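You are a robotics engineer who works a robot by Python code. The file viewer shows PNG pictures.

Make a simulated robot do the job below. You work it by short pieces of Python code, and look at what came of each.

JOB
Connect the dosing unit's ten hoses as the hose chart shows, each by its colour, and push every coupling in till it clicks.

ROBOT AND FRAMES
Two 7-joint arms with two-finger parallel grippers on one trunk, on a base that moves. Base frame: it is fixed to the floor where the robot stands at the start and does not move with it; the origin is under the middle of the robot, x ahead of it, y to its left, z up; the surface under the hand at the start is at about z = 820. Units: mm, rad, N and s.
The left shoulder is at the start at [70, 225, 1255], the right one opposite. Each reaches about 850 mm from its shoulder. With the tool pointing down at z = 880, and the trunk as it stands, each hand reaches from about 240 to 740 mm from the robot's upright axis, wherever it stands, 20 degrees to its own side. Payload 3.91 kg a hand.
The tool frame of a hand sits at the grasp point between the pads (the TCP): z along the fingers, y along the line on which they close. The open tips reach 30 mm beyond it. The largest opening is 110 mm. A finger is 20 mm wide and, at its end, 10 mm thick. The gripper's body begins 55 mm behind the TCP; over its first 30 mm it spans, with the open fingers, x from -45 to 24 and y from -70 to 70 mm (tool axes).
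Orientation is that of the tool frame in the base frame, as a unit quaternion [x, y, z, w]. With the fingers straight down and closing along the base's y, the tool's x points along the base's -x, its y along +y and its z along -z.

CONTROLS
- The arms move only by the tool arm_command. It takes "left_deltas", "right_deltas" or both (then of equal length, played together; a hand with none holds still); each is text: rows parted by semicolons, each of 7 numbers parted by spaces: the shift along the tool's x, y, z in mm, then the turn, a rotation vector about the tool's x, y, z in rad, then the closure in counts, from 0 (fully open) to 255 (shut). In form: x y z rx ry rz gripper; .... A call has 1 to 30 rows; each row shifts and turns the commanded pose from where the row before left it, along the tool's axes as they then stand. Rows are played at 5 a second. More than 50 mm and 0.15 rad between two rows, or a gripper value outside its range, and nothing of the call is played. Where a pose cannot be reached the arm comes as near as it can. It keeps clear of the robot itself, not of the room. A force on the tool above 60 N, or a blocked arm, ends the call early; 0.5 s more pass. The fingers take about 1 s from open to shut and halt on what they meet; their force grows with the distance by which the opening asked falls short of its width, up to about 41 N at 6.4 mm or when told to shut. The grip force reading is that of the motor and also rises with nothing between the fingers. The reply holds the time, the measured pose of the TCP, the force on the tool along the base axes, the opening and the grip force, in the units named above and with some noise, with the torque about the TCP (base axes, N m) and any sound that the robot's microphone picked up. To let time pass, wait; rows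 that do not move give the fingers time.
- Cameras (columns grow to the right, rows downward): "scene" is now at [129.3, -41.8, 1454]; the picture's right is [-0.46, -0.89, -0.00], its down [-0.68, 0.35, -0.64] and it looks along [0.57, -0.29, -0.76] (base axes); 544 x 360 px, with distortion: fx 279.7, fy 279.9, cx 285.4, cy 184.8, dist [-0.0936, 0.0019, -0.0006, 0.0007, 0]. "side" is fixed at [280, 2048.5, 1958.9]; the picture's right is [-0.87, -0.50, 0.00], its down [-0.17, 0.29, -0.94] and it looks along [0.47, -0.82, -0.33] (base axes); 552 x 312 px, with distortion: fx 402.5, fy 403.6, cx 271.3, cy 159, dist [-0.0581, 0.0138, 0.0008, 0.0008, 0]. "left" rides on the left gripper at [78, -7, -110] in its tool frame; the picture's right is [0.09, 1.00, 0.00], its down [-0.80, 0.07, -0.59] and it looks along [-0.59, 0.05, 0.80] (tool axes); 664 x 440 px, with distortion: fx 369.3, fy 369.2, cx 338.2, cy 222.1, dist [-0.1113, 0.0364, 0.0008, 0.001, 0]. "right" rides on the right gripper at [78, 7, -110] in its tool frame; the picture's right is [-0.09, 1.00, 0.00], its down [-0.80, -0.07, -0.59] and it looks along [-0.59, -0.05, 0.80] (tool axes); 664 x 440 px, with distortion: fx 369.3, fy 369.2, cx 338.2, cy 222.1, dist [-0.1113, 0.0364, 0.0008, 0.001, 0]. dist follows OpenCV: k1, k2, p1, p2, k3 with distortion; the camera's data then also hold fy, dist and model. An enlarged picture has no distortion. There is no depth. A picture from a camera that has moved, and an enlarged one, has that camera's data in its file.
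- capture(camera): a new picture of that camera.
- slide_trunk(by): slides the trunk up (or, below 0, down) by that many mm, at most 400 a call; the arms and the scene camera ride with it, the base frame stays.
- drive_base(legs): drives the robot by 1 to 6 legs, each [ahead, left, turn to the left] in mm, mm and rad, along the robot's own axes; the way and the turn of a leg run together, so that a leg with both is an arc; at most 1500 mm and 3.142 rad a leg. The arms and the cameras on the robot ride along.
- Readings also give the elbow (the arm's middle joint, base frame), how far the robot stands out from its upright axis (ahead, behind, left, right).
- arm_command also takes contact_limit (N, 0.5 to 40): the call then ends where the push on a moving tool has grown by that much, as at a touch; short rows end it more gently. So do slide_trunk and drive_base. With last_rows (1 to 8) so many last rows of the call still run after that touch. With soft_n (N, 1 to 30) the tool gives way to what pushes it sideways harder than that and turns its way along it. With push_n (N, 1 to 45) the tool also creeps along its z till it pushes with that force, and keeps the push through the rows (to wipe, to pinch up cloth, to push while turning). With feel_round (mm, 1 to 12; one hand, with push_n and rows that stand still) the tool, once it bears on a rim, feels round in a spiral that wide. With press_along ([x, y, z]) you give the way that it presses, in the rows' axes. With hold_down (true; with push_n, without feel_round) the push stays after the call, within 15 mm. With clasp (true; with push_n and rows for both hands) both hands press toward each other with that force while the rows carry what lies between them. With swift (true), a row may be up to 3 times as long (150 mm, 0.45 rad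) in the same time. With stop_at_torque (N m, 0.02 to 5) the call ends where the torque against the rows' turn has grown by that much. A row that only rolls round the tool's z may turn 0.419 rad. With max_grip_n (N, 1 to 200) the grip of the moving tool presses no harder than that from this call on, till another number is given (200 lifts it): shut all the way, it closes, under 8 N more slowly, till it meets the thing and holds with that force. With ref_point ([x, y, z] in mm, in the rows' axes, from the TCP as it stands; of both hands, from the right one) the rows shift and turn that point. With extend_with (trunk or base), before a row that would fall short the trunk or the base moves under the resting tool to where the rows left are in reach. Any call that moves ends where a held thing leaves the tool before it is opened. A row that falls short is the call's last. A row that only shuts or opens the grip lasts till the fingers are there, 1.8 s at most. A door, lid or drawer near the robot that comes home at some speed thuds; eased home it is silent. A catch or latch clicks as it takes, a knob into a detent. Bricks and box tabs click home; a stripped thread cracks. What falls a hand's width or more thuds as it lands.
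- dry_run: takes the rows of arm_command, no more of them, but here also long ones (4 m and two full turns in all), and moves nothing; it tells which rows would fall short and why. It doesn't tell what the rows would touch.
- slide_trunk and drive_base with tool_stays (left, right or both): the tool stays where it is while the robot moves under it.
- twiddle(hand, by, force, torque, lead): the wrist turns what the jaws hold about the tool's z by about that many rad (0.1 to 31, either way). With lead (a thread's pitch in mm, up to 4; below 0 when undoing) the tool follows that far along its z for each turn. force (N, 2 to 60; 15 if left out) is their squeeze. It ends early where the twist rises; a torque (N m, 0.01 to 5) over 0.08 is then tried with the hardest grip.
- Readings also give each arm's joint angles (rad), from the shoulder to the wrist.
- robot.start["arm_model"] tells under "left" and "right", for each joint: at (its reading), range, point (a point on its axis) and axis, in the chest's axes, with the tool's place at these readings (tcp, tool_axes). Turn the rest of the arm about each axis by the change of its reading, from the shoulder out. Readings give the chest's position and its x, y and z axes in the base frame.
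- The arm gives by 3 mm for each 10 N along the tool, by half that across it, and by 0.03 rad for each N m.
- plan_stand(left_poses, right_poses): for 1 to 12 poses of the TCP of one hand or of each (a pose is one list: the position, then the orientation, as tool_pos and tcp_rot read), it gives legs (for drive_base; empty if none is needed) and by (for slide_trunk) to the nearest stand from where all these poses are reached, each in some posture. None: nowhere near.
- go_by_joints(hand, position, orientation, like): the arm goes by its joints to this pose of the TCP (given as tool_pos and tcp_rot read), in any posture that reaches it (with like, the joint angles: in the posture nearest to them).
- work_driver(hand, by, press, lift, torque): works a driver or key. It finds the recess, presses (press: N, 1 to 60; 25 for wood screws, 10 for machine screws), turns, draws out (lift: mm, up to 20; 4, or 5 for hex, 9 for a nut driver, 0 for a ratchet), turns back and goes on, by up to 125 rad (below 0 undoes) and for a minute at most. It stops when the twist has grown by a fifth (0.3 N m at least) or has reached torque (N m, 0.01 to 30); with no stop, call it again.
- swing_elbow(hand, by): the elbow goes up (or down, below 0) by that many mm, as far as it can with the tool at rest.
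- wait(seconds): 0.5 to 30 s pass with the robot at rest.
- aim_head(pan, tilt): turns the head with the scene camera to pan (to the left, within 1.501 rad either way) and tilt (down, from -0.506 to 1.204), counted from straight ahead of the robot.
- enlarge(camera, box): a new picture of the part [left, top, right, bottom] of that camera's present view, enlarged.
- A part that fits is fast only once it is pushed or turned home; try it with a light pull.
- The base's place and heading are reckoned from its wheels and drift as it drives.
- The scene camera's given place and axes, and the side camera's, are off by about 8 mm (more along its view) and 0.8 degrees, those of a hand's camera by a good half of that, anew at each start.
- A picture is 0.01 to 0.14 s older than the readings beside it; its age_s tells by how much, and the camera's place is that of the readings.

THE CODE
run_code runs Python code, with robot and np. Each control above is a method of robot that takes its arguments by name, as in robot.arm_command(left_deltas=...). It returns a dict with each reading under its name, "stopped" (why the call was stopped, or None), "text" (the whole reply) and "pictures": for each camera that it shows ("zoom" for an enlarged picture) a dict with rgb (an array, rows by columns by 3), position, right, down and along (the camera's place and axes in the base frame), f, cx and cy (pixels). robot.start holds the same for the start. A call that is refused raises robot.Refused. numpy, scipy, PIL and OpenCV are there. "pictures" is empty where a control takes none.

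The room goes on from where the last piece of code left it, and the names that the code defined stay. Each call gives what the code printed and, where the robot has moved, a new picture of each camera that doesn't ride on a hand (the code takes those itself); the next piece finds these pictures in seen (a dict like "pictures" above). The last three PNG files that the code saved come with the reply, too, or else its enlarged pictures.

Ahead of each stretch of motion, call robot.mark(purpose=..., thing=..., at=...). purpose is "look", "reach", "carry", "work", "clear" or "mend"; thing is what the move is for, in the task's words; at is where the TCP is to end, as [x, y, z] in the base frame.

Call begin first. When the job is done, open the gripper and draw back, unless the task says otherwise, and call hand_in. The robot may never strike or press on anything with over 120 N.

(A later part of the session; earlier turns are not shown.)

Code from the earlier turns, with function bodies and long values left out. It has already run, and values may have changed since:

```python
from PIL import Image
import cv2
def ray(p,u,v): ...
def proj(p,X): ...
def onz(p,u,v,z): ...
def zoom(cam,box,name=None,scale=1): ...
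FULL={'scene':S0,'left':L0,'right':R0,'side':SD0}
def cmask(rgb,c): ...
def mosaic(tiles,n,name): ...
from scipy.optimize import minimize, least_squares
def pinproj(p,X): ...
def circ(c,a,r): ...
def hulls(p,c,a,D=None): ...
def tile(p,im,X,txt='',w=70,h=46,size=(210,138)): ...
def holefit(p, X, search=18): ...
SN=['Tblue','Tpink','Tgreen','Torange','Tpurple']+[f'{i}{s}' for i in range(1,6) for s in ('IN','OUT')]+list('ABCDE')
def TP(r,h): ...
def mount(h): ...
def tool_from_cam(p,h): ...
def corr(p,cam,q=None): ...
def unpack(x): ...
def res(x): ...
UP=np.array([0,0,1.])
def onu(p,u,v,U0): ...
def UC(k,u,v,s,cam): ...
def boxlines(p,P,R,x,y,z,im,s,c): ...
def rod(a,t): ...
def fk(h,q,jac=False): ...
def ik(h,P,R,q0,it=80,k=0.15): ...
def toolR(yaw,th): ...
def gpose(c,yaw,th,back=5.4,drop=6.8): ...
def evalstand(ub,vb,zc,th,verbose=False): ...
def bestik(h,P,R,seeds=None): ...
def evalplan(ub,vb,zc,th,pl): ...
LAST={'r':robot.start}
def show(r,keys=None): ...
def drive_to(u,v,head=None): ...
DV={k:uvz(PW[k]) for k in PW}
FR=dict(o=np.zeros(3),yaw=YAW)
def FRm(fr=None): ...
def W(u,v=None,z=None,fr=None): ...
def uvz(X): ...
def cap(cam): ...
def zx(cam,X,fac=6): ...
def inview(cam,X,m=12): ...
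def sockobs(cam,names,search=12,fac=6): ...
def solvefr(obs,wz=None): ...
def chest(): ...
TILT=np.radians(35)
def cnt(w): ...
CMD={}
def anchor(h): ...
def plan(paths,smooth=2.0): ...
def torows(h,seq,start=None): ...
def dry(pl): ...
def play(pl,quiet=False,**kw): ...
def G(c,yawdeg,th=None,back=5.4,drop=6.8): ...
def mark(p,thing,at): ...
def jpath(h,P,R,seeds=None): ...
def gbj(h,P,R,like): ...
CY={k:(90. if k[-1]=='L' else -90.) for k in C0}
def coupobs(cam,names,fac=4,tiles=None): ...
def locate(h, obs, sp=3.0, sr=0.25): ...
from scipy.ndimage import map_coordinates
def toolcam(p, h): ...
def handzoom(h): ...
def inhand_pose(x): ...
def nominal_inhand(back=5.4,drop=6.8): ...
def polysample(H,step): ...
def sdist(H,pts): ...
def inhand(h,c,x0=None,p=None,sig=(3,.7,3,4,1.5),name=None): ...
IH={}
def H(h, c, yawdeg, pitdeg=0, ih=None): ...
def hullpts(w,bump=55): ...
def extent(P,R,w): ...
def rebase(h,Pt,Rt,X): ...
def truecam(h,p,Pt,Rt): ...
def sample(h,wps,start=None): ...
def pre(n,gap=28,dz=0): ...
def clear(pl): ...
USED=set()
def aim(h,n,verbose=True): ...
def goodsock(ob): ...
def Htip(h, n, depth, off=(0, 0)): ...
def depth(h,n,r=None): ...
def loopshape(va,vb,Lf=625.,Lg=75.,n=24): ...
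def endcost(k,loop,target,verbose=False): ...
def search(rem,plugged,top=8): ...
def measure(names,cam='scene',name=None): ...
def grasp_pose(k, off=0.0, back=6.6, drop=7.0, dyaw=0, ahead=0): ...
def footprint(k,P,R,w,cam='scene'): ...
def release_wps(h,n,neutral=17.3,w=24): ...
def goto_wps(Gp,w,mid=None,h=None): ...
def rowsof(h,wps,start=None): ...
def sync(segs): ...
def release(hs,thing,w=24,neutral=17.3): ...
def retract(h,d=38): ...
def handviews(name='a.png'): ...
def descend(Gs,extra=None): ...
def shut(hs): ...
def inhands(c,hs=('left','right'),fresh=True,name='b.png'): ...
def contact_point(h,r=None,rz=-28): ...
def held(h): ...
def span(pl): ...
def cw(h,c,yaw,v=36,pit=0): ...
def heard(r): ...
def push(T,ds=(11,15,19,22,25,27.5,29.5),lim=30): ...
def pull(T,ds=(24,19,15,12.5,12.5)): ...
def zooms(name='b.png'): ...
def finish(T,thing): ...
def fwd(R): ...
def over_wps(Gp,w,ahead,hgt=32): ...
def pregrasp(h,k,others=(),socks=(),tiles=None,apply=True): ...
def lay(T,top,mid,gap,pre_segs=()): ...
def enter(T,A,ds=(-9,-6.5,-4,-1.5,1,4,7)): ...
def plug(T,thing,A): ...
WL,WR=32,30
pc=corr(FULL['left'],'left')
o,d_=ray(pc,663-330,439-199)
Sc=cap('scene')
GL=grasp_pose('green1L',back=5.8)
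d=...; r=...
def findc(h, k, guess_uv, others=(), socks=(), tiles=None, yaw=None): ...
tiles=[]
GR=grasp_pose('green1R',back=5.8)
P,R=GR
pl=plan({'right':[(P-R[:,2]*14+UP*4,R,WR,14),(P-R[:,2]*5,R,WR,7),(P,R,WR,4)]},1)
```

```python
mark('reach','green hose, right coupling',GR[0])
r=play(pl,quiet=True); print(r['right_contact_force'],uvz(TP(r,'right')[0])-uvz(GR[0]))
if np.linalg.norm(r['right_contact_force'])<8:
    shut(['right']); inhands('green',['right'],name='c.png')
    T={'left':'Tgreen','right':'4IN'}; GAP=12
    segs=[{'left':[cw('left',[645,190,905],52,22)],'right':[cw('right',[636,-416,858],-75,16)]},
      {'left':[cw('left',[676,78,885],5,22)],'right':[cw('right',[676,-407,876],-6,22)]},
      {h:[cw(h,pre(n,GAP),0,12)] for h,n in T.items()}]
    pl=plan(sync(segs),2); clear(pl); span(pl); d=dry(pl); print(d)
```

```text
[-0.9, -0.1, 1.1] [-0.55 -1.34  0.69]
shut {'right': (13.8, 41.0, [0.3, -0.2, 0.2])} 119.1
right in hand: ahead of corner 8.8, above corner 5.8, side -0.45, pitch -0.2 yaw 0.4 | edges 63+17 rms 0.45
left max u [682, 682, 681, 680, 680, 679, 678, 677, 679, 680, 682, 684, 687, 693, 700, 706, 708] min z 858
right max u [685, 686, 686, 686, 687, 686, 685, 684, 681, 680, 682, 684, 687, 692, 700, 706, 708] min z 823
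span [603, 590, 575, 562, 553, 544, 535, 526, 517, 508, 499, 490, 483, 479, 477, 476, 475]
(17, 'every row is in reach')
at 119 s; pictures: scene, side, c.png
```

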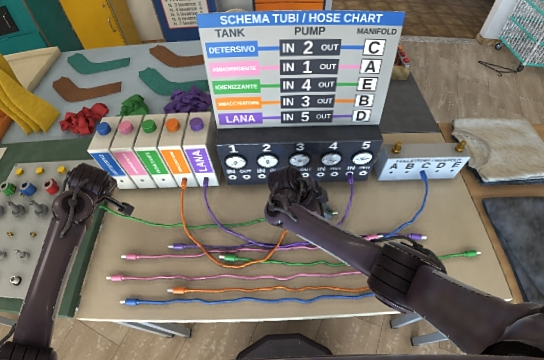

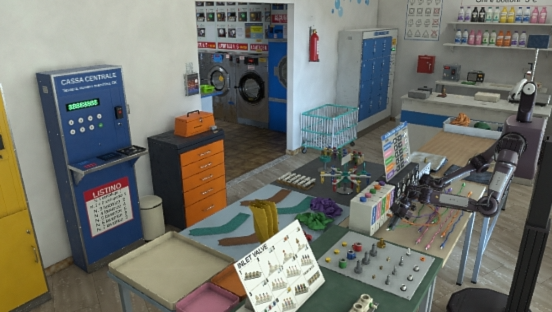

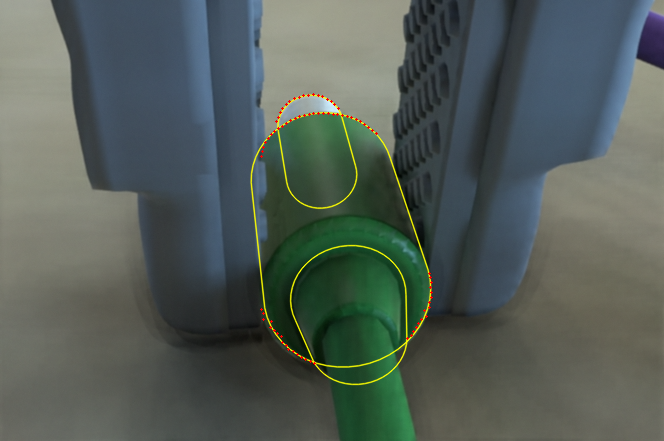

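```python
def arrive(pl,T,c,thing):
    mark('carry',thing,pl['left'][-1][0]); r=play(pl)
    inhands(c,fresh=False); handviews()
    A={h:aim(h,n) for h,n in T.items()}
    cap('scene'); zoom('scene',[100,150,470,330],'c.png',2); return A
A=arrive(pl,T,'green','green hose to IGIENIZZANTE tank and pump 4 IN')
```

```text
t 123.0 stopped: None
  left [686.5   68.39 887.3 ] F [0.5, 0.2, 0.1] w 14.1 g 41.3 q [0.119, 0.565, -0.134, 1.447, -0.592, -0.74, 0.836]
  right [ 682.67 -408.4   888.7 ] F [0.0, -0.7, -1.5] w 13.9 g 41.4 q [0.147, 0.251, -0.506, 1.543, 0.058, -1.021, 0.524]
  ["left joints allow a turn about the tool's z of: [5.236, -2.443]", "right joints allow a turn about the tool's z of: [1.222, -5.76]"]
  err left [ 2.93 -0.34 -0.92] [-0.16 -0.06  0.06]
  err right [-0.22 -2.89  0.74] [ 0.12 -0.12 -0.34]
left in hand: ahead of corner 8.2, above corner 5.5, side 0.03, pitch -1.3 yaw -0.1 | edges 64+17 rms 0.20
right in hand: ahead of corner 8.2, above corner 5.5, side -0.37, pitch -1.9 yaw -0.7 | edges 67+12 rms 0.43
left [('Tblue', 67), ('Tpink', 68), ('Tgreen', 56)] res 0.64 
  tip-hole [-11.37   2.16  -0.71] axis yaw 0.0 pitch 0.4 true-cmd [ 0.79  2.08 -0.72] [ 0.2   0.01 -0.03]
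right [('3OUT', 65), ('4IN', 69), ('5OUT', 64)] res 3.43 
  tip-hole [-13.8   -2.19   0.34] axis yaw -1.1 pitch 1.7 true-cmd [-1.24 -1.65 -0.3 ] [0.07 0.01 0.13]
at 123 s; pictures: scene, side, b.png, a.png, c.png
```

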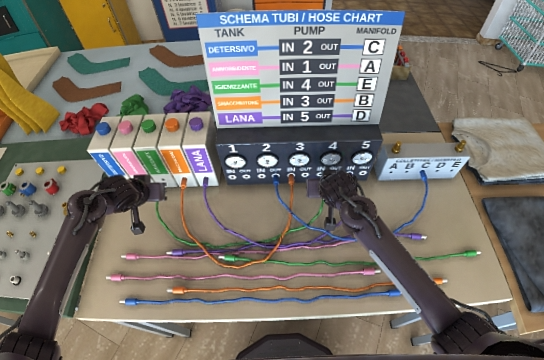

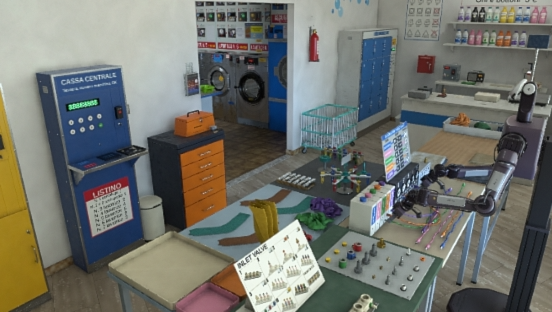

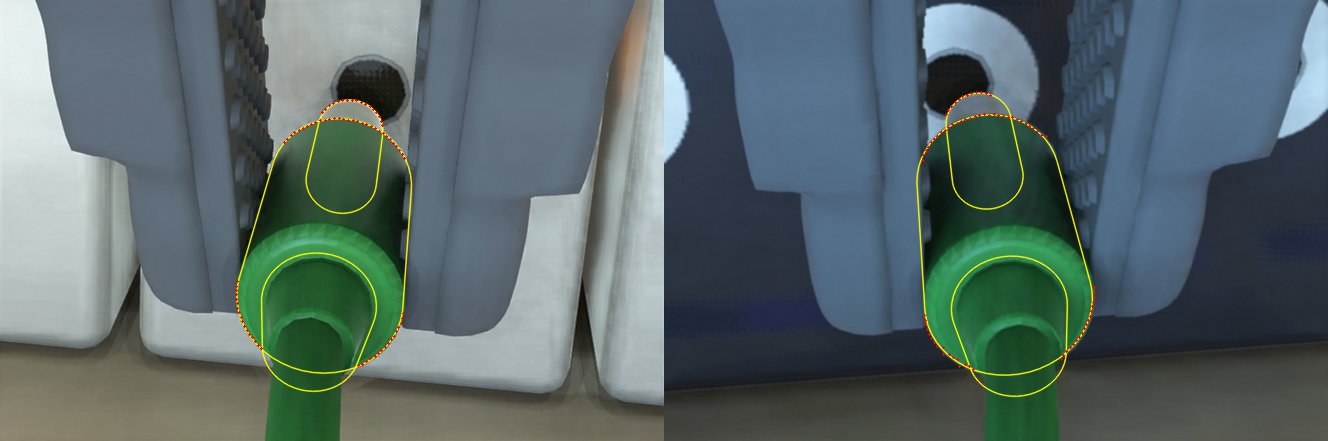

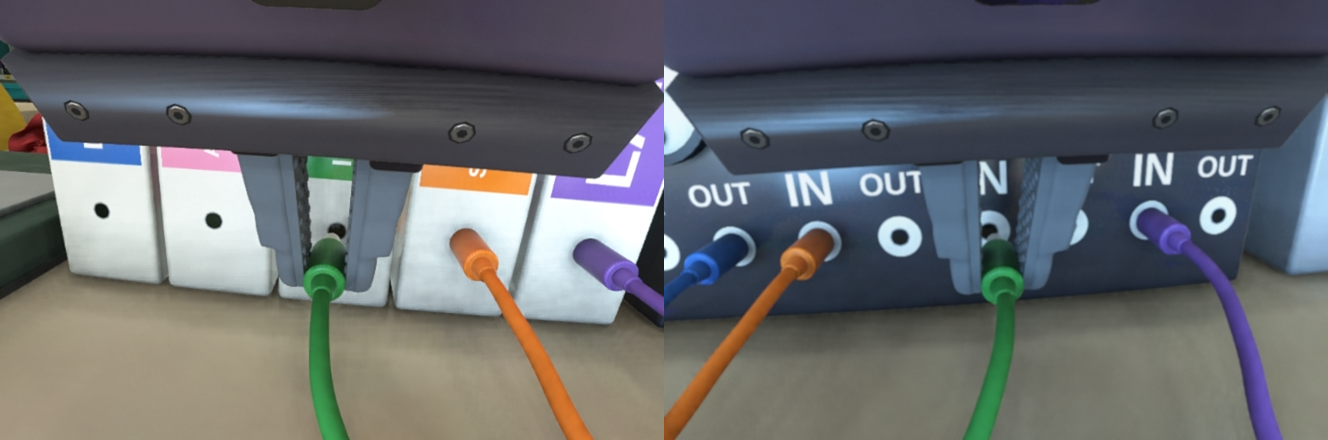

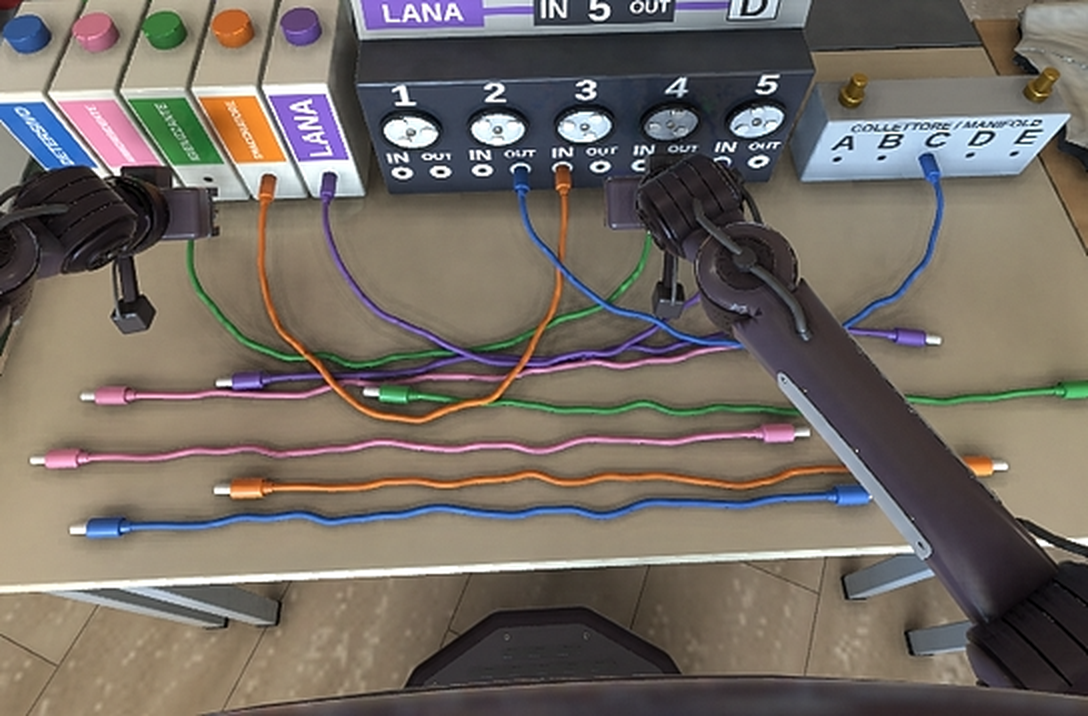

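```python
def holearc(h,n,dbg=None):
    X=W(DV[n]); p=zx(h,X,5); pt=toolcam(p,h); s=p['f']/np.dot(X-p['position'],p['along']); w=LAST['r'][h+'_width']
    occ=list(hulls(pt,*inhand_pose(IH[h])).values())[:2]
    for sg in(1,-1): occ.append(cv2.convexHull(pinproj(pt,np.array([[a,sg*b,c] for a in(-10.5,10.5) for b in(w/2-0.5,w/2+15) for c in(30,-30)])).astype(np.float32))[:,0,:])
    g=cv2.GaussianBlur(p['rgb'].mean(2).astype(np.float32),(0,0),0.8)
    yy,xx=np.mgrid[:g.shape[0],:g.shape[1]]; free=np.ones(g.shape,np.uint8)
    for o in occ: cv2.fillConvexPoly(free,np.round(o).astype(np.int32),0)
    free=cv2.erode(free,np.ones((7,7),np.uint8))>0
    u0=pinproj(p,X); reg=free&(np.hypot(xx-u0[0],yy-u0[1])<9*s); lo,hi=np.percentile(g[reg],[3,90]); thr=lo+0.3*(hi-lo)
    m=((g<thr)&reg).astype(np.uint8); k,lab,st_,cen=cv2.connectedComponentsWithStats(m); i=1+np.argmax(st_[1:,4])
    cs=max(cv2.findContours((lab==i).astype(np.uint8),cv2.RETR_EXTERNAL,cv2.CHAIN_APPROX_NONE)[0],key=len)[:,0,:]
    inner=cv2.erode(reg.astype(np.uint8),np.ones((7,7),np.uint8))>0; cs=cs[inner[cs[:,1],cs[:,0]]].astype(float)
    pts=[]
    for u,v in cs:
        o,d=ray(p,u,v); pts.append(uvz(o+d*(742.6-uvz(o)[0])/(d@FRm()[:,0]))[1:])
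    pts=np.array(pts)
    so=least_squares(lambda x:np.r_[(np.linalg.norm(pts-x[:2],axis=1)-x[2])/0.12,(x[2]-4.4)/0.03],np.r_[pts.mean(0),4.4],loss='cauchy')
    uv=pinproj(p,W([742.6,*so.x[:2]]))
    ang=np.degrees(np.arctan2(*(pts-so.x[:2]).T)); cover=len(set((ang//20).astype(int)))*20
    if dbg is not None:
        im=p['rgb'].copy()
        for q_ in cs: im[int(q_[1]),int(q_[0])]=(255,0,0)
        cv2.polylines(im,[np.round(pinproj(p,circ(W([742.6,*so.x[:2]]),FRm()[:,0],so.x[2]))*16).astype(np.int32)],True,(255,255,0),1,cv2.LINE_AA,4)
        dbg.append(cv2.getRectSubPix(im,(260,260),tuple(map(float,uv)))[::-1,::-1])
    return (h,n,p,uv,cover,so.x[2],np.median(np.abs(so.fun[:-1]))*0.12)
def aim(h,n,verbose=True,dbg=None,target=True):
    cap(h)
    names=[k for k in SN if k not in USED and k!=n and abs(DV[k][1]-DV[n][1])<190]
    ob=[o for o in sockobs(h,names,7,5) if 60<o[4]<70 and o[5]>40]; ta=None
    if target and verbose:
        try:
            ta=holearc(h,n,dbg)
            if ta[4]>=150 and ta[6]<0.25: ob=ob+[ta]
        except Exception as ex: print('no arc',ex)
    Pt,Rt,x,e=locate(h,ob,1.5,0.2)
    c,a=inhand_pose(IH[h]); tip=uvz(Pt+Rt@(c+a*30)); ax=(Rt@a)@FRm()
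    if verbose: print(h,[(o[1],round(o[4])) for o in ob],'arc',None if ta is None else np.round(ta[4:],2),'res %.2f'%(np.abs(e).max() if len(e) else -1),'\n  tip-hole',tip-DV[n],'axis yaw %.1f pitch %.1f'%(np.degrees(ax[1]),np.degrees(ax[2])),'true-cmd',(Pt-CMD[h][0])@FRm(),'true-reported',x[:3]@FRm())
    return Pt,Rt,ob
dbg=[]; A={h:aim(h,n,dbg=dbg) for h,n in T.items()}; Image.fromarray(np.hstack(dbg)).resize((1040,520)).save('a.png')
B={h:aim(h,n,target=False) for h,n in T.items()}
```

```text
left [('Tblue', 67), ('Tpink', 67), ('Tgreen', 200)] arc [200.     4.43   0.13] res 0.20 
  tip-hole [-11.82   1.8   -0.05] axis yaw 0.0 pitch 0.4 true-cmd [ 0.33  1.79 -0.07] true-reported [-0.07 -0.1  -0.85]
right [('3OUT', 65), ('5OUT', 64)] arc [ 40.   198.77   0.38] res 0.22 
  tip-hole [-13.71  -1.82   0.48] axis yaw -1.2 pitch 1.7 true-cmd [-1.16 -1.14 -0.18] true-reported [-2.61  0.83 -0.16]
left [('Tblue', 68), ('Tpink', 68)] arc None res 0.11 
  tip-hole [-11.89   1.76  -0.06] axis yaw 0.0 pitch 0.4 true-cmd [ 0.25  1.75 -0.08] true-reported [-0.15 -0.14 -0.86]
right [('3OUT', 65), ('5OUT', 64)] arc None res 0.22 
  tip-hole [-13.71  -1.83   0.48] axis yaw -1.2 pitch 1.7 true-cmd [-1.16 -1.14 -0.18] true-reported [-2.61  0.83 -0.16]
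at 123 s; pictures: a.png
```

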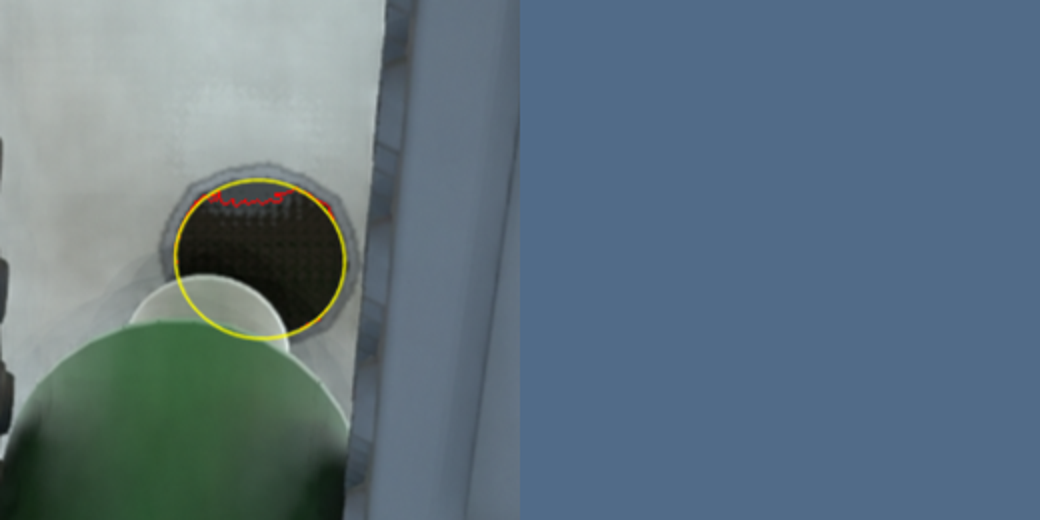

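```python
def holearc(h,n,dbg=None):
    X=W(DV[n]); p=zx(h,X,5); pt=toolcam(p,h); s=p['f']/np.dot(X-p['position'],p['along']); w=LAST['r'][h+'_width']
    occ=list(hulls(pt,*inhand_pose(IH[h])).values())[:2]
    for sg in(1,-1): occ.append(cv2.convexHull(pinproj(pt,np.array([[a,sg*b,c] for a in(-10.5,10.5) for b in(w/2-0.5,w/2+15) for c in(30,-30)])).astype(np.float32))[:,0,:])
    g=cv2.GaussianBlur(p['rgb'].mean(2).astype(np.float32),(0,0),1.0)
    free=np.ones(g.shape,np.uint8)
    for o in occ: cv2.fillConvexPoly(free,np.round(o).astype(np.int32),0)
    free=cv2.erode(free,np.ones((7,7),np.uint8)).astype(np.float32)
    th=np.linspace(0,2*np.pi,72,endpoint=False); e=np.c_[np.zeros(72),np.cos(th),np.sin(th)]; lg=np.log(g+12)
    def sc(x):
        c=DV[n]+[0,x[0],x[1]]; a=pinproj(p,W(c+e*4.2)); b=pinproj(p,W(c+e*4.9)); o=pinproj(p,W(c+e*5.9))
        S_=lambda I,q:map_coordinates(I,[q[:,1],q[:,0]],order=1,mode='nearest')
        wt=S_(free,a)*S_(free,b); wo=wt*S_(free,o)
        return (wt*np.clip(S_(lg,b)-S_(lg,a),-.5,.8)).sum()+0.6*(wo*np.clip(S_(lg,o)-S_(lg,b),-.5,.5)).sum(),wt.sum()
    gr=[(sc((a,b))[0],a,b) for a in np.arange(-4,4.1,.35) for b in np.arange(-4,4.1,.35)]; _,a,b=max(gr)
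    gr=np.array([(sc((a+i,b+j))[0],a+i,b+j) for i in np.arange(-.6,.61,.1) for j in np.arange(-.6,.61,.1)]); wt=np.clip(gr[:,0]-0.9*gr[:,0].max(),0,None); x=(gr[:,1:]*wt[:,None]).sum(0)/wt.sum()
    c=DV[n]+[0,*x]; uv=pinproj(p,W(c)); v,cover=sc(x)
    if dbg is not None:
        im=p['rgb'].copy(); cv2.polylines(im,[np.round(pinproj(p,circ(W(c),FRm()[:,0],4.55))*16).astype(np.int32)],True,(255,255,0),1,cv2.LINE_AA,4)
        dbg.append(cv2.getRectSubPix(im,(260,260),tuple(map(float,uv)))[::-1,::-1])
    return (h,n,p,uv,cover*5,v/max(cover,1),0. if v/max(cover,1)>0.4 else 1.)
dbg=[]; A={h:aim(h,n,dbg=dbg) for h,n in T.items()}; Image.fromarray(np.hstack(dbg)).resize((1040,520)).save('a.png')
if all(np.linalg.norm(A[h][0]-B[h][0])<0.8 for h in T):
    print(plug(T,'green hose',A))
    cap('scene'); zoom('scene',[100,160,460,330],'c.png',2)
```

```text
left [('Tblue', 67), ('Tpink', 68), ('Tgreen', 190)] arc [189.76   0.86   0.  ] res 0.20 
  tip-hole [-11.9    1.75  -0.01] axis yaw 0.0 pitch 0.4 true-cmd [ 0.25  1.74 -0.03] true-reported [-0.15 -0.15 -0.81]
right [('3OUT', 65), ('5OUT', 64)] arc [121.05   0.97   0.  ] res 0.22 
  tip-hole [-13.71  -1.83   0.47] axis yaw -1.2 pitch 1.7 true-cmd [-1.16 -1.14 -0.18] true-reported [-2.6   0.83 -0.16]
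enter None {'left': (array([6.3, 0. , 0.7]), [-2.3, 1.6, -1.9]), 'right': (array([ 7. , -0. , -1.7]), [-1.1, -0.5, -1.4])}
push None ['heard: snap, snap'] {'left': (array([17.5,  1.2,  0.7]), [-18.5, 2.3, -0.1]), 'right': (array([17.8,  0.1, -1. ]), [-18.6, 0.1, 1.3])}
seen depth {'left': array([18.5, -0. , -0.8]), 'right': array([19.2, -0. , -1.4])}
pull None [] {'left': (array([18.1,  1.4,  0.4]), array([ 6.8,  0.1, -2.8])), 'right': (array([19.1,  0.4, -1. ]), array([ 9.3,  0.2, -5.4]))}
released {'left': (24.3, [-1.1, 0.6, 0.5]), 'right': (23.8, [-0.4, -0.9, -0.5])} None
True
at 130 s; pictures: scene, side, a.png, b.png, c.png
```

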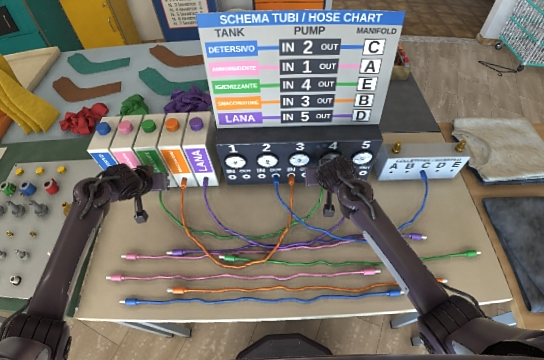

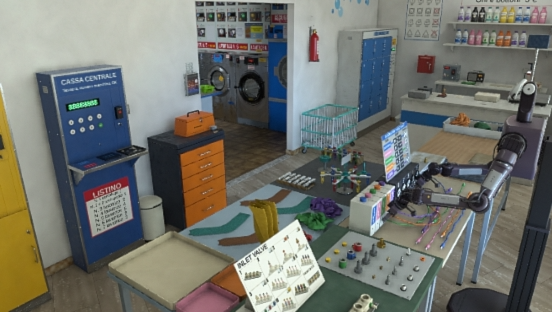

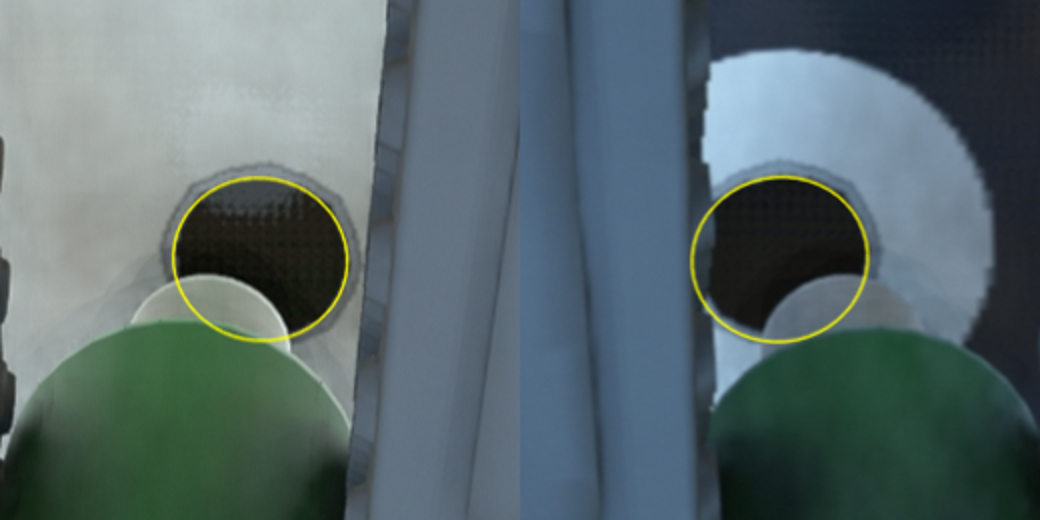

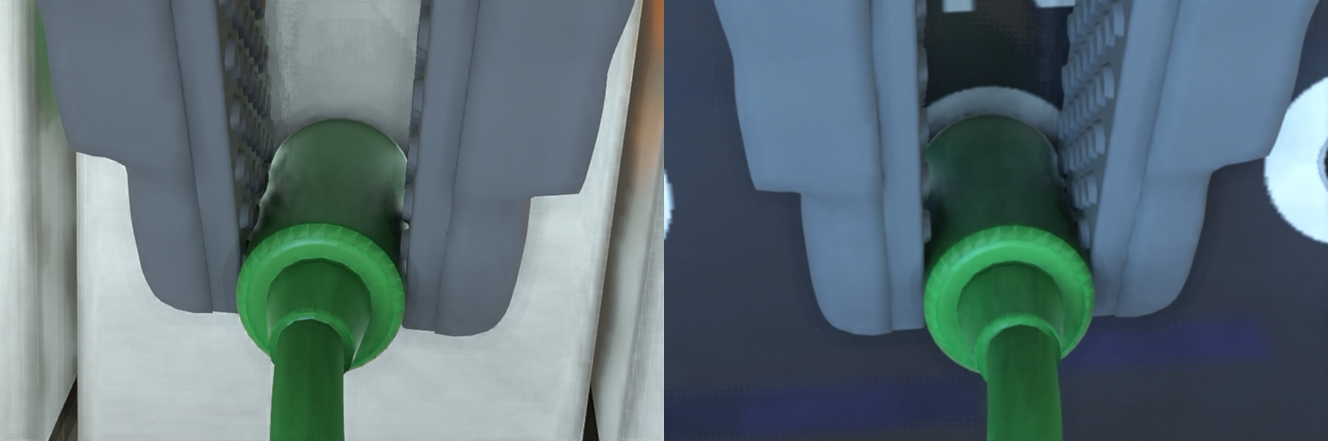

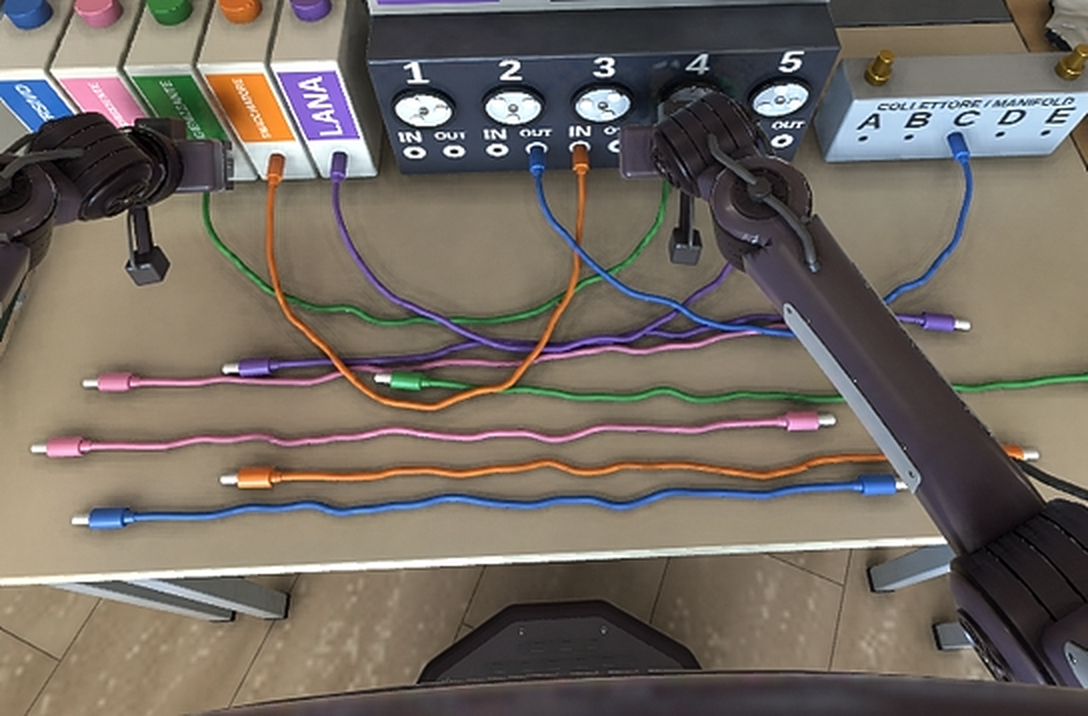

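```python
def Htip(h,n,depth,off=(0,-0.6)):
    x=IH[h]; cc,a=inhand_pose(x); R=toolR(FR['yaw']-0.5*np.radians(x[4]),TILT+np.radians(x[3]))
    return W(DV[n]+[depth,off[0],off[1]])-R@(cc+a*30),R
release.__defaults__=(24,17.8)
DV['purple2L']=np.array([531,-2,826.6]); CY['purple2L']=97
measure(['pink1L','purple2L','pink2L','green2L','blue2L','orange2L'])
DV['tmp']=np.array([512,-432,826.6]); CY['tmp']=-80
GL=grasp_pose('pink1L',back=5.8); GR=grasp_pose('tmp'); WL,WR=30,26
P,R=GR; hov=[(P-R[:,2]*25+UP*48,R,WR,40),(P-R[:,2]*25+UP*25,R,WR,16)]
pl=plan({'left':retract('left')+goto_wps(GL,WL),'right':retract('right')+hov},1.5)
clear(pl); print(dry(pl))
G2=G([512,-425,826.6],-90); print(dry(plan({'right':retract('right')+hov+[(*G2,WR,30)]},1.5)))
Image.fromarray(footprint('pink1L',*GL,WL)).save('a.png')
```

```text
pink1L [516.88 125.78 826.62] moved [ 0.1  -0.69] 88.6 2842
purple2L [526.81  -1.28 826.6 ] moved [-4.19  0.72] 93.0 2908
pink2L [458.87 153.93 826.62] moved [ 0.78 -0.56] 89.9 2700
green2L [ 507.79 -144.93  826.6 ] moved [ 1.81 -0.49] 82.6 3018
blue2L [397.43  99.44 826.62] moved [ 0.71 -0.46] 90.4 3053
orange2L [425.5  -19.7  826.62] moved [ 0.38 -0.59] 89.7 2338
left max u [734, 725, 715, 703, 692, 679, 667, 656, 647, 637, 626, 615, 603, 590, 577, 571, 571, 571, 571] min z 843
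right max u [735, 727, 718, 707, 695, 683, 670, 657, 646, 636, 626, 615, 604, 592, 580, 567, 561, 561, 561] min z 863
(19, 'every row is in reach')
(18, 'every row is in reach')
at 130 s; pictures: scene, side, a.png
```

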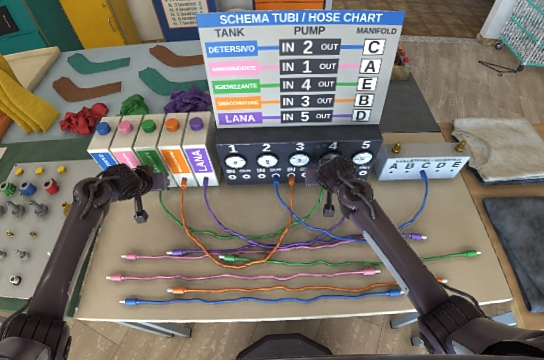

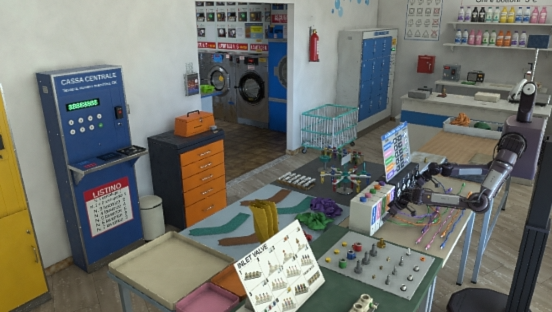

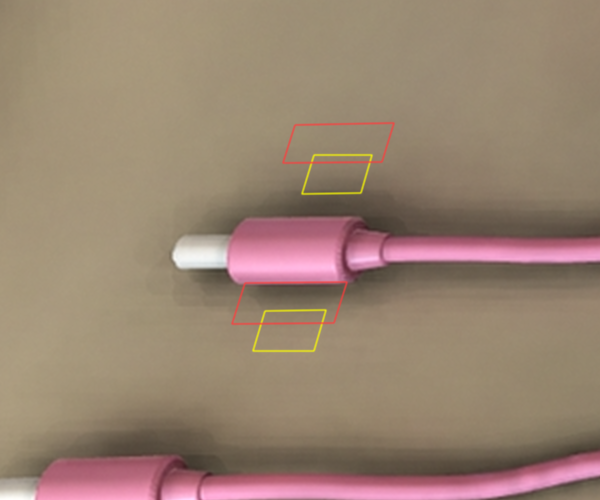

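```python
mark('reach','pink hose couplings',GL[0])
r=play(pl)
tiles=[]; A_=pregrasp('left','pink1L',['pink2L','blue2L'],['Tblue','Tpink'],tiles); mosaic(tiles,3,'c.png')
GL=grasp_pose('pink1L',back=6.0)
r=descend({'left':GL})
if np.linalg.norm(r['left_contact_force'])<8:
    shut(['left']); inhands('pink',['left'])
handviews()
```

```text
t 133.7 stopped: None
  left [518.6   93.59 872.2 ] F [0.3, -0.2, 1.0] w 30.3 g 0.0 q [-0.017, 0.661, -0.545, 1.695, 0.38, -1.642, 1.723]
  right [ 507.   -404.83  896.6 ] F [0.1, -0.4, -0.3] w 26.0 g 0.0 q [0.401, 0.4, -1.213, 1.662, 0.363, -1.974, 2.084]
  ["left joints allow a turn about the tool's z of: [2.269, -2.094]", "right joints allow a turn about the tool's z of: [1.047, -1.745]"]
  err left [ 2.47 -1.33 -0.66] [-0.17 -0.15 -0.15]
  err right [ 0.2  -2.33  1.21] [-0.    0.17  0.1 ]
left pink1L true-cmd [ 1.93 -2.27 -0.39] true-reported [ 1.97 -1.99 -0.09] rot [ 0.01 -0.02  0.01] res 0.3 coupling-expected [-0.11  0.2 ] yaw 88.6 [('pink1L', 2778), ('pink2L', 2585), ('blue2L', 3794)] []
down {'left': ([0.1, 0.8, -0.9], array([1.4, 0.8, 1.1]))}
shut {'left': (14.4, 40.9, [0.1, 0.1, 0.7])} 136.0
left in hand: ahead of corner 6.8, above corner 6.9, side 0.11, pitch -0.3 yaw 0.6 | edges 67+15 rms 0.53
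at 136 s; pictures: scene, side, c.png, b.png, a.png
```

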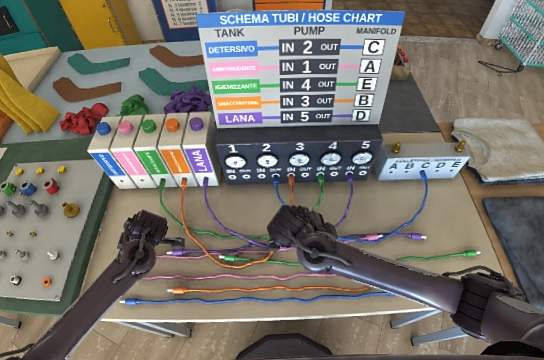

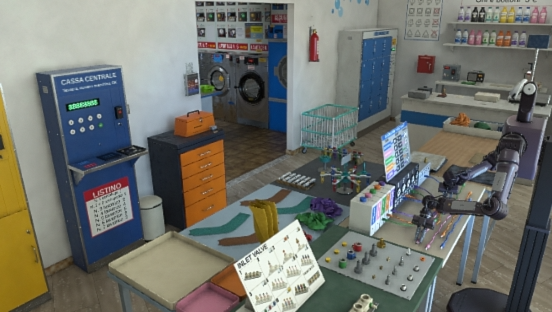

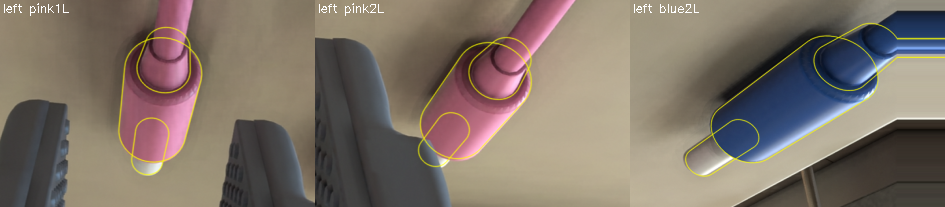

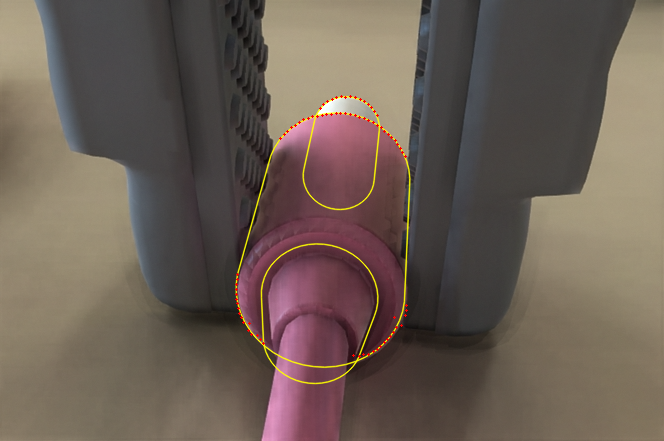

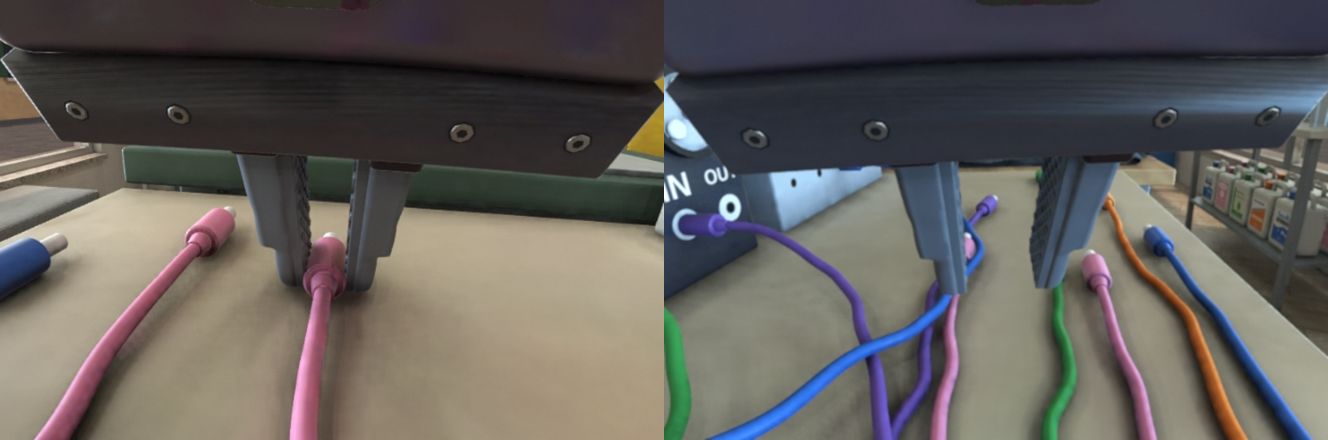

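```python
pl=plan({'left':[cw('left',[503,128,880],88,22),cw('left',[455,150,925],86,22),cw('left',[415,198,935],84,18)]}); d=dry(pl); print(d)
mark('carry','pink hose, drawn out from under the blue hose',pl['left'][-1][0])
if 'every' in d[1]: r=play(pl)
handviews(); cap('scene'); zoom('scene',[100,160,460,330],'c.png',2)
```

```text
(12, 'every row is in reach')
t 138.7 stopped: None
  left [414.35 183.02 958.  ] F [-0.2, -0.4, 0.1] w 14.4 g 40.7 q [-0.674, 0.672, 0.105, 2.157, 0.442, -1.55, 1.349]
  right [ 507.2  -404.81  896.8 ] F [-0.2, 0.4, -0.2] w 26.0 g 0.0 q [0.401, 0.398, -1.211, 1.66, 0.365, -1.974, 2.08]
  ["left joints allow a turn about the tool's z of: [5.585, -2.269]"]
  err left [ 0.88  0.67 -0.48] [-0.11 -0.13 -0.04]
at 139 s; pictures: scene, side, a.png, c.png
```

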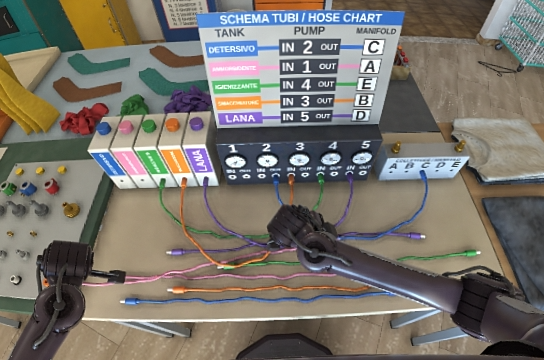

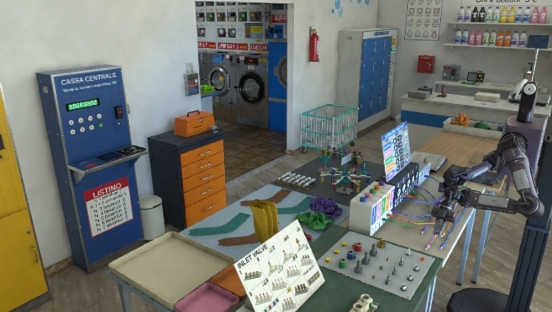

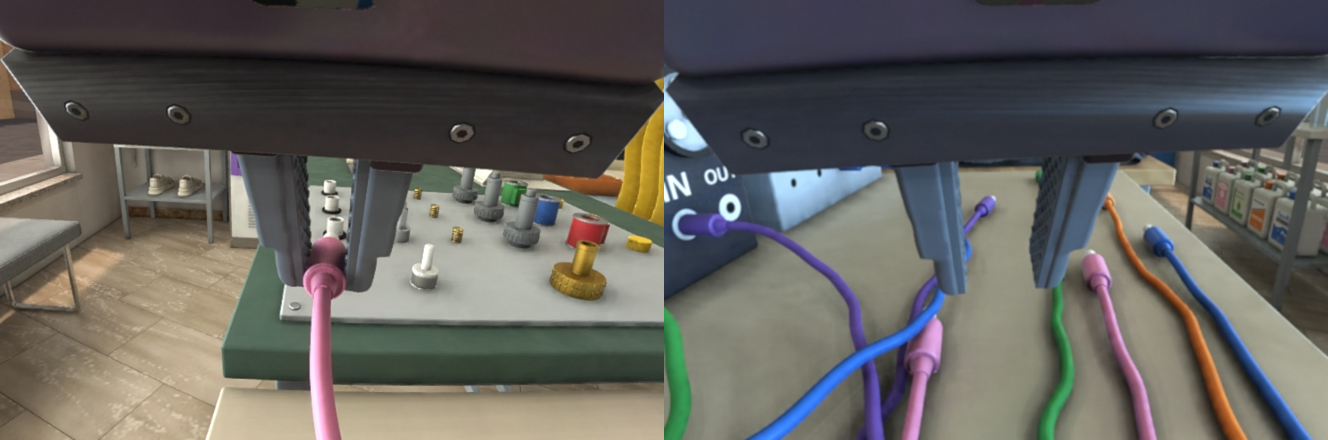

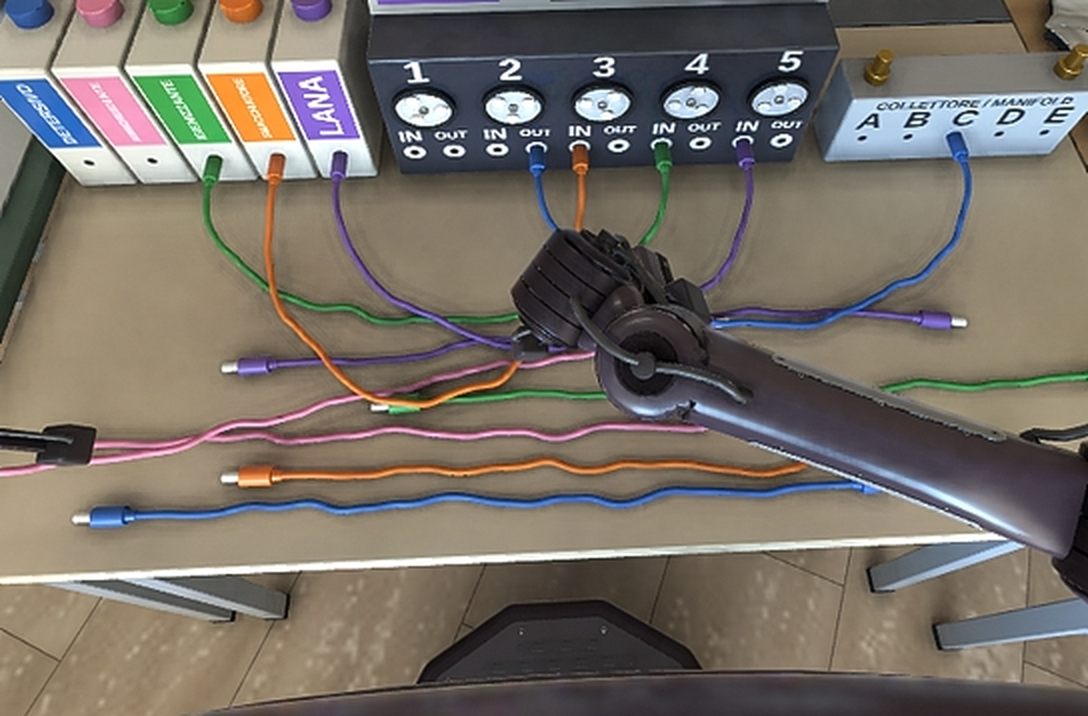

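```python
tiles=[]; Pt,Rt=findc('right','pink1R',(663-(927-664),439-347),['pink2R','blue2R','orange2R'],['5OUT','A','B'],tiles,-90); mosaic(tiles,4,'c.png')
def topview(p,u0,u1,v0,v1,z=823.,s=5):
    uu,vv=np.meshgrid(np.arange(u1,u0,-1/s),np.arange(v1,v0,-1/s),indexing='ij'); X=W(np.stack([uu,vv,np.full_like(uu,z)],-1).reshape(-1,3))
    uv=(proj(p,X) if p.get('dist') is not None else pinproj(p,X)).reshape(*uu.shape,2).astype(np.float32)
    im=cv2.remap(p['rgb'],uv[...,0],uv[...,1],cv2.INTER_CUBIC).copy()
    for u in range(int(np.ceil(u0/20)*20),int(u1),20): y=int((u1-u)*s); cv2.line(im,(0,y),(im.shape[1],y),(255,255,255),1) if False else [cv2.circle(im,(int((v1-v)*s),y),1,(255,255,255),-1) for v in range(int(np.ceil(v0/20)*20),int(v1),20)]; cv2.putText(im,str(u),(2,y+4),0,0.45,(255,255,255))
    for v in range(int(np.ceil(v0/20)*20),int(v1),20 if s>3 else 40): cv2.putText(im,str(v),(int((v1-v)*s)-18,12),0,0.42,(255,255,255))
    return im
pz=truecam('right',corr(robot.enlarge(camera='right',box=[290,0,620,219])['pictures']['zoom'],'right'),Pt,Rt)
Image.fromarray(pz['rgb'][::-1,::-1]).resize((1328,882)).save('a.png'); Image.fromarray(topview(pz,470,600,-560,-350)).save('b.png')
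```

```text
right pink1R [ 546.95 -419.47  826.6 ] -80.6 2547 true-cmd [ 0.65 -0.07  0.57] true-reported [-1.03  0.9  -0.25] res 0.3 ['pink2R', 'blue2R', '5OUT', 'A']
at 139 s; pictures: c.png, a.png, b.png
```

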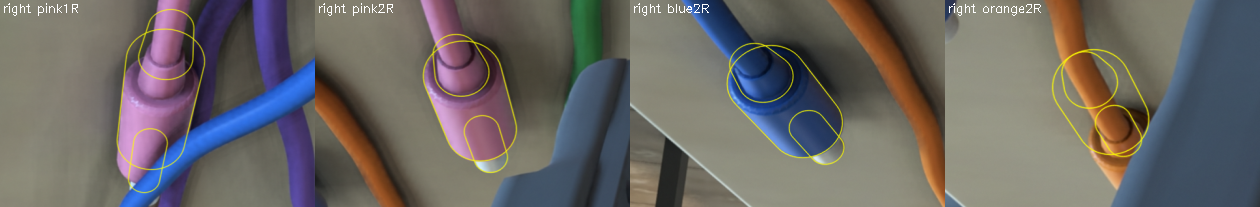

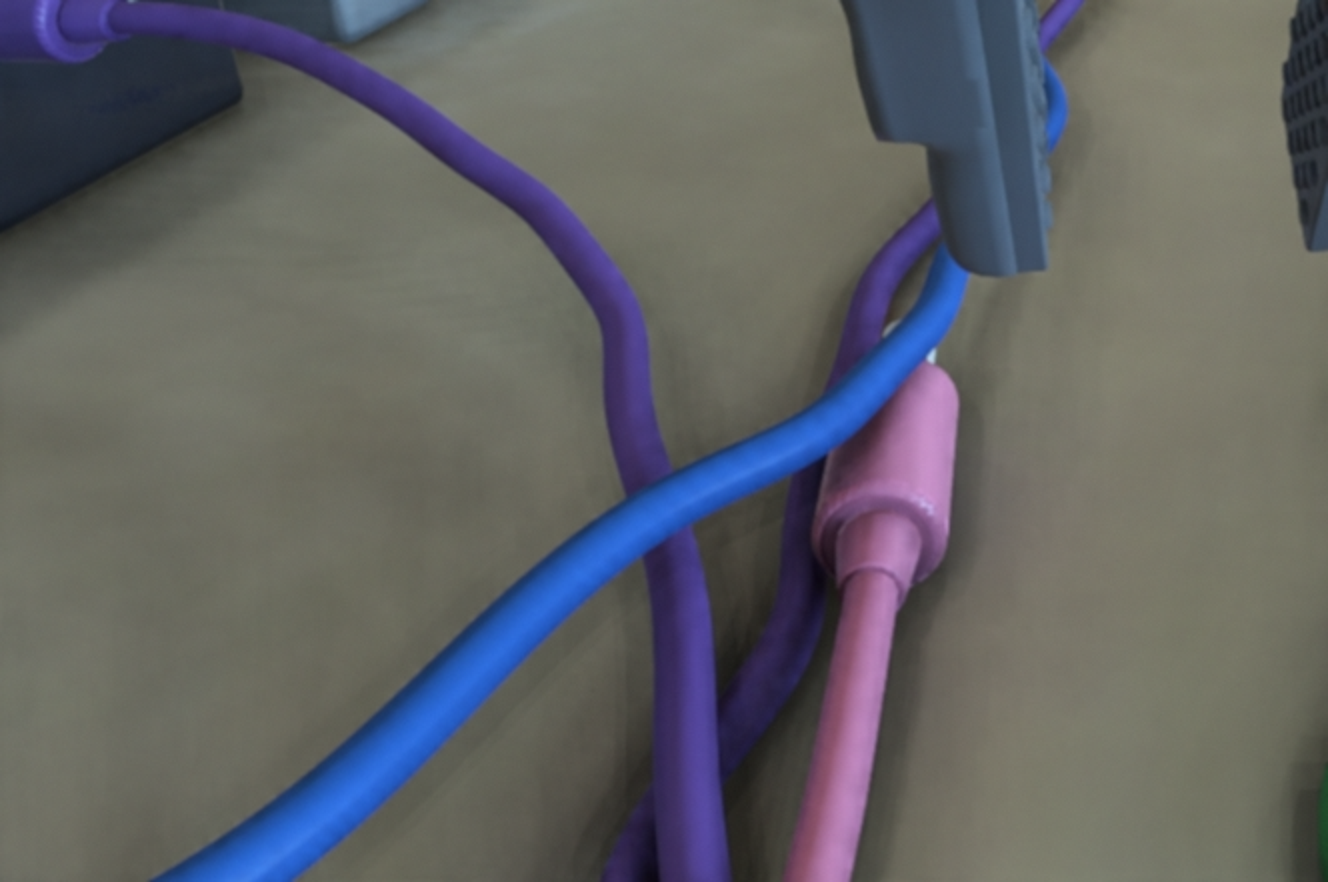

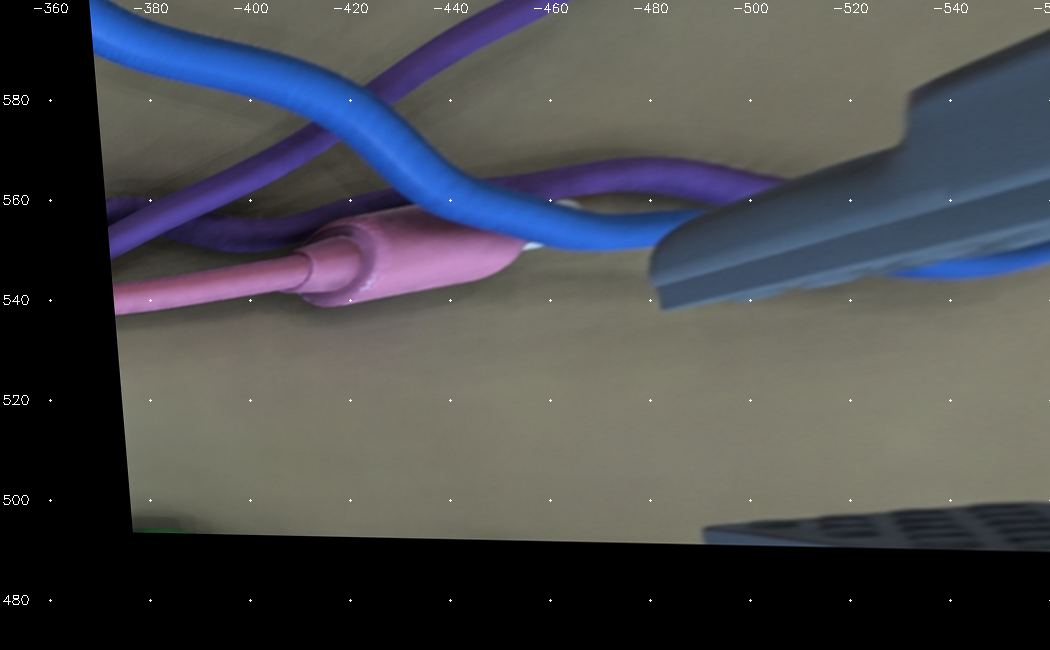

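```python
DV['pink1R']=np.array([547,-424.5,826.6]); CY['pink1R']=-81
GR=grasp_pose('pink1R',back=6.0); P,R=GR; f=fwd(R); s_=R[:,1]*np.sign(R[:,1]@FRm()[:,0]); WR=26
def off(a,s,z,v): return (P+f*a+s_*s+UP*z,R,WR,v)
pl=plan({'right':[off(48,-36,22,16),off(52,-36,1.3,7),off(52,7,1.2,9),off(30,6,1.1,8),off(3,3,1.0,8),off(0,3,0.1,3)]},1); d=dry(pl); print(d)
mark('reach','pink hose, right coupling',P)
if 'every' in d[1]: r=play(pl)
handviews(); zooms()
```

```text
(21, 'every row is in reach')
t 143.5 stopped: None
  left [414.58 182.75 958.  ] F [0.6, 0.5, -0.5] w 14.4 g 41.1 q [-0.674, 0.674, 0.101, 2.157, 0.442, -1.55, 1.353]
  right [ 548.5  -412.92  851.7 ] F [-0.2, -2.5, 2.1] w 26.0 g 0.0 q [0.407, 0.295, -1.143, 1.396, 0.38, -1.819, 2.007]
  ["right joints allow a turn about the tool's z of: [1.745, -2.094]"]
  err right [ 0.89 -3.72  1.69] [-0.24  0.37 -0.15]
at 144 s; pictures: scene, side, a.png, b.png
```

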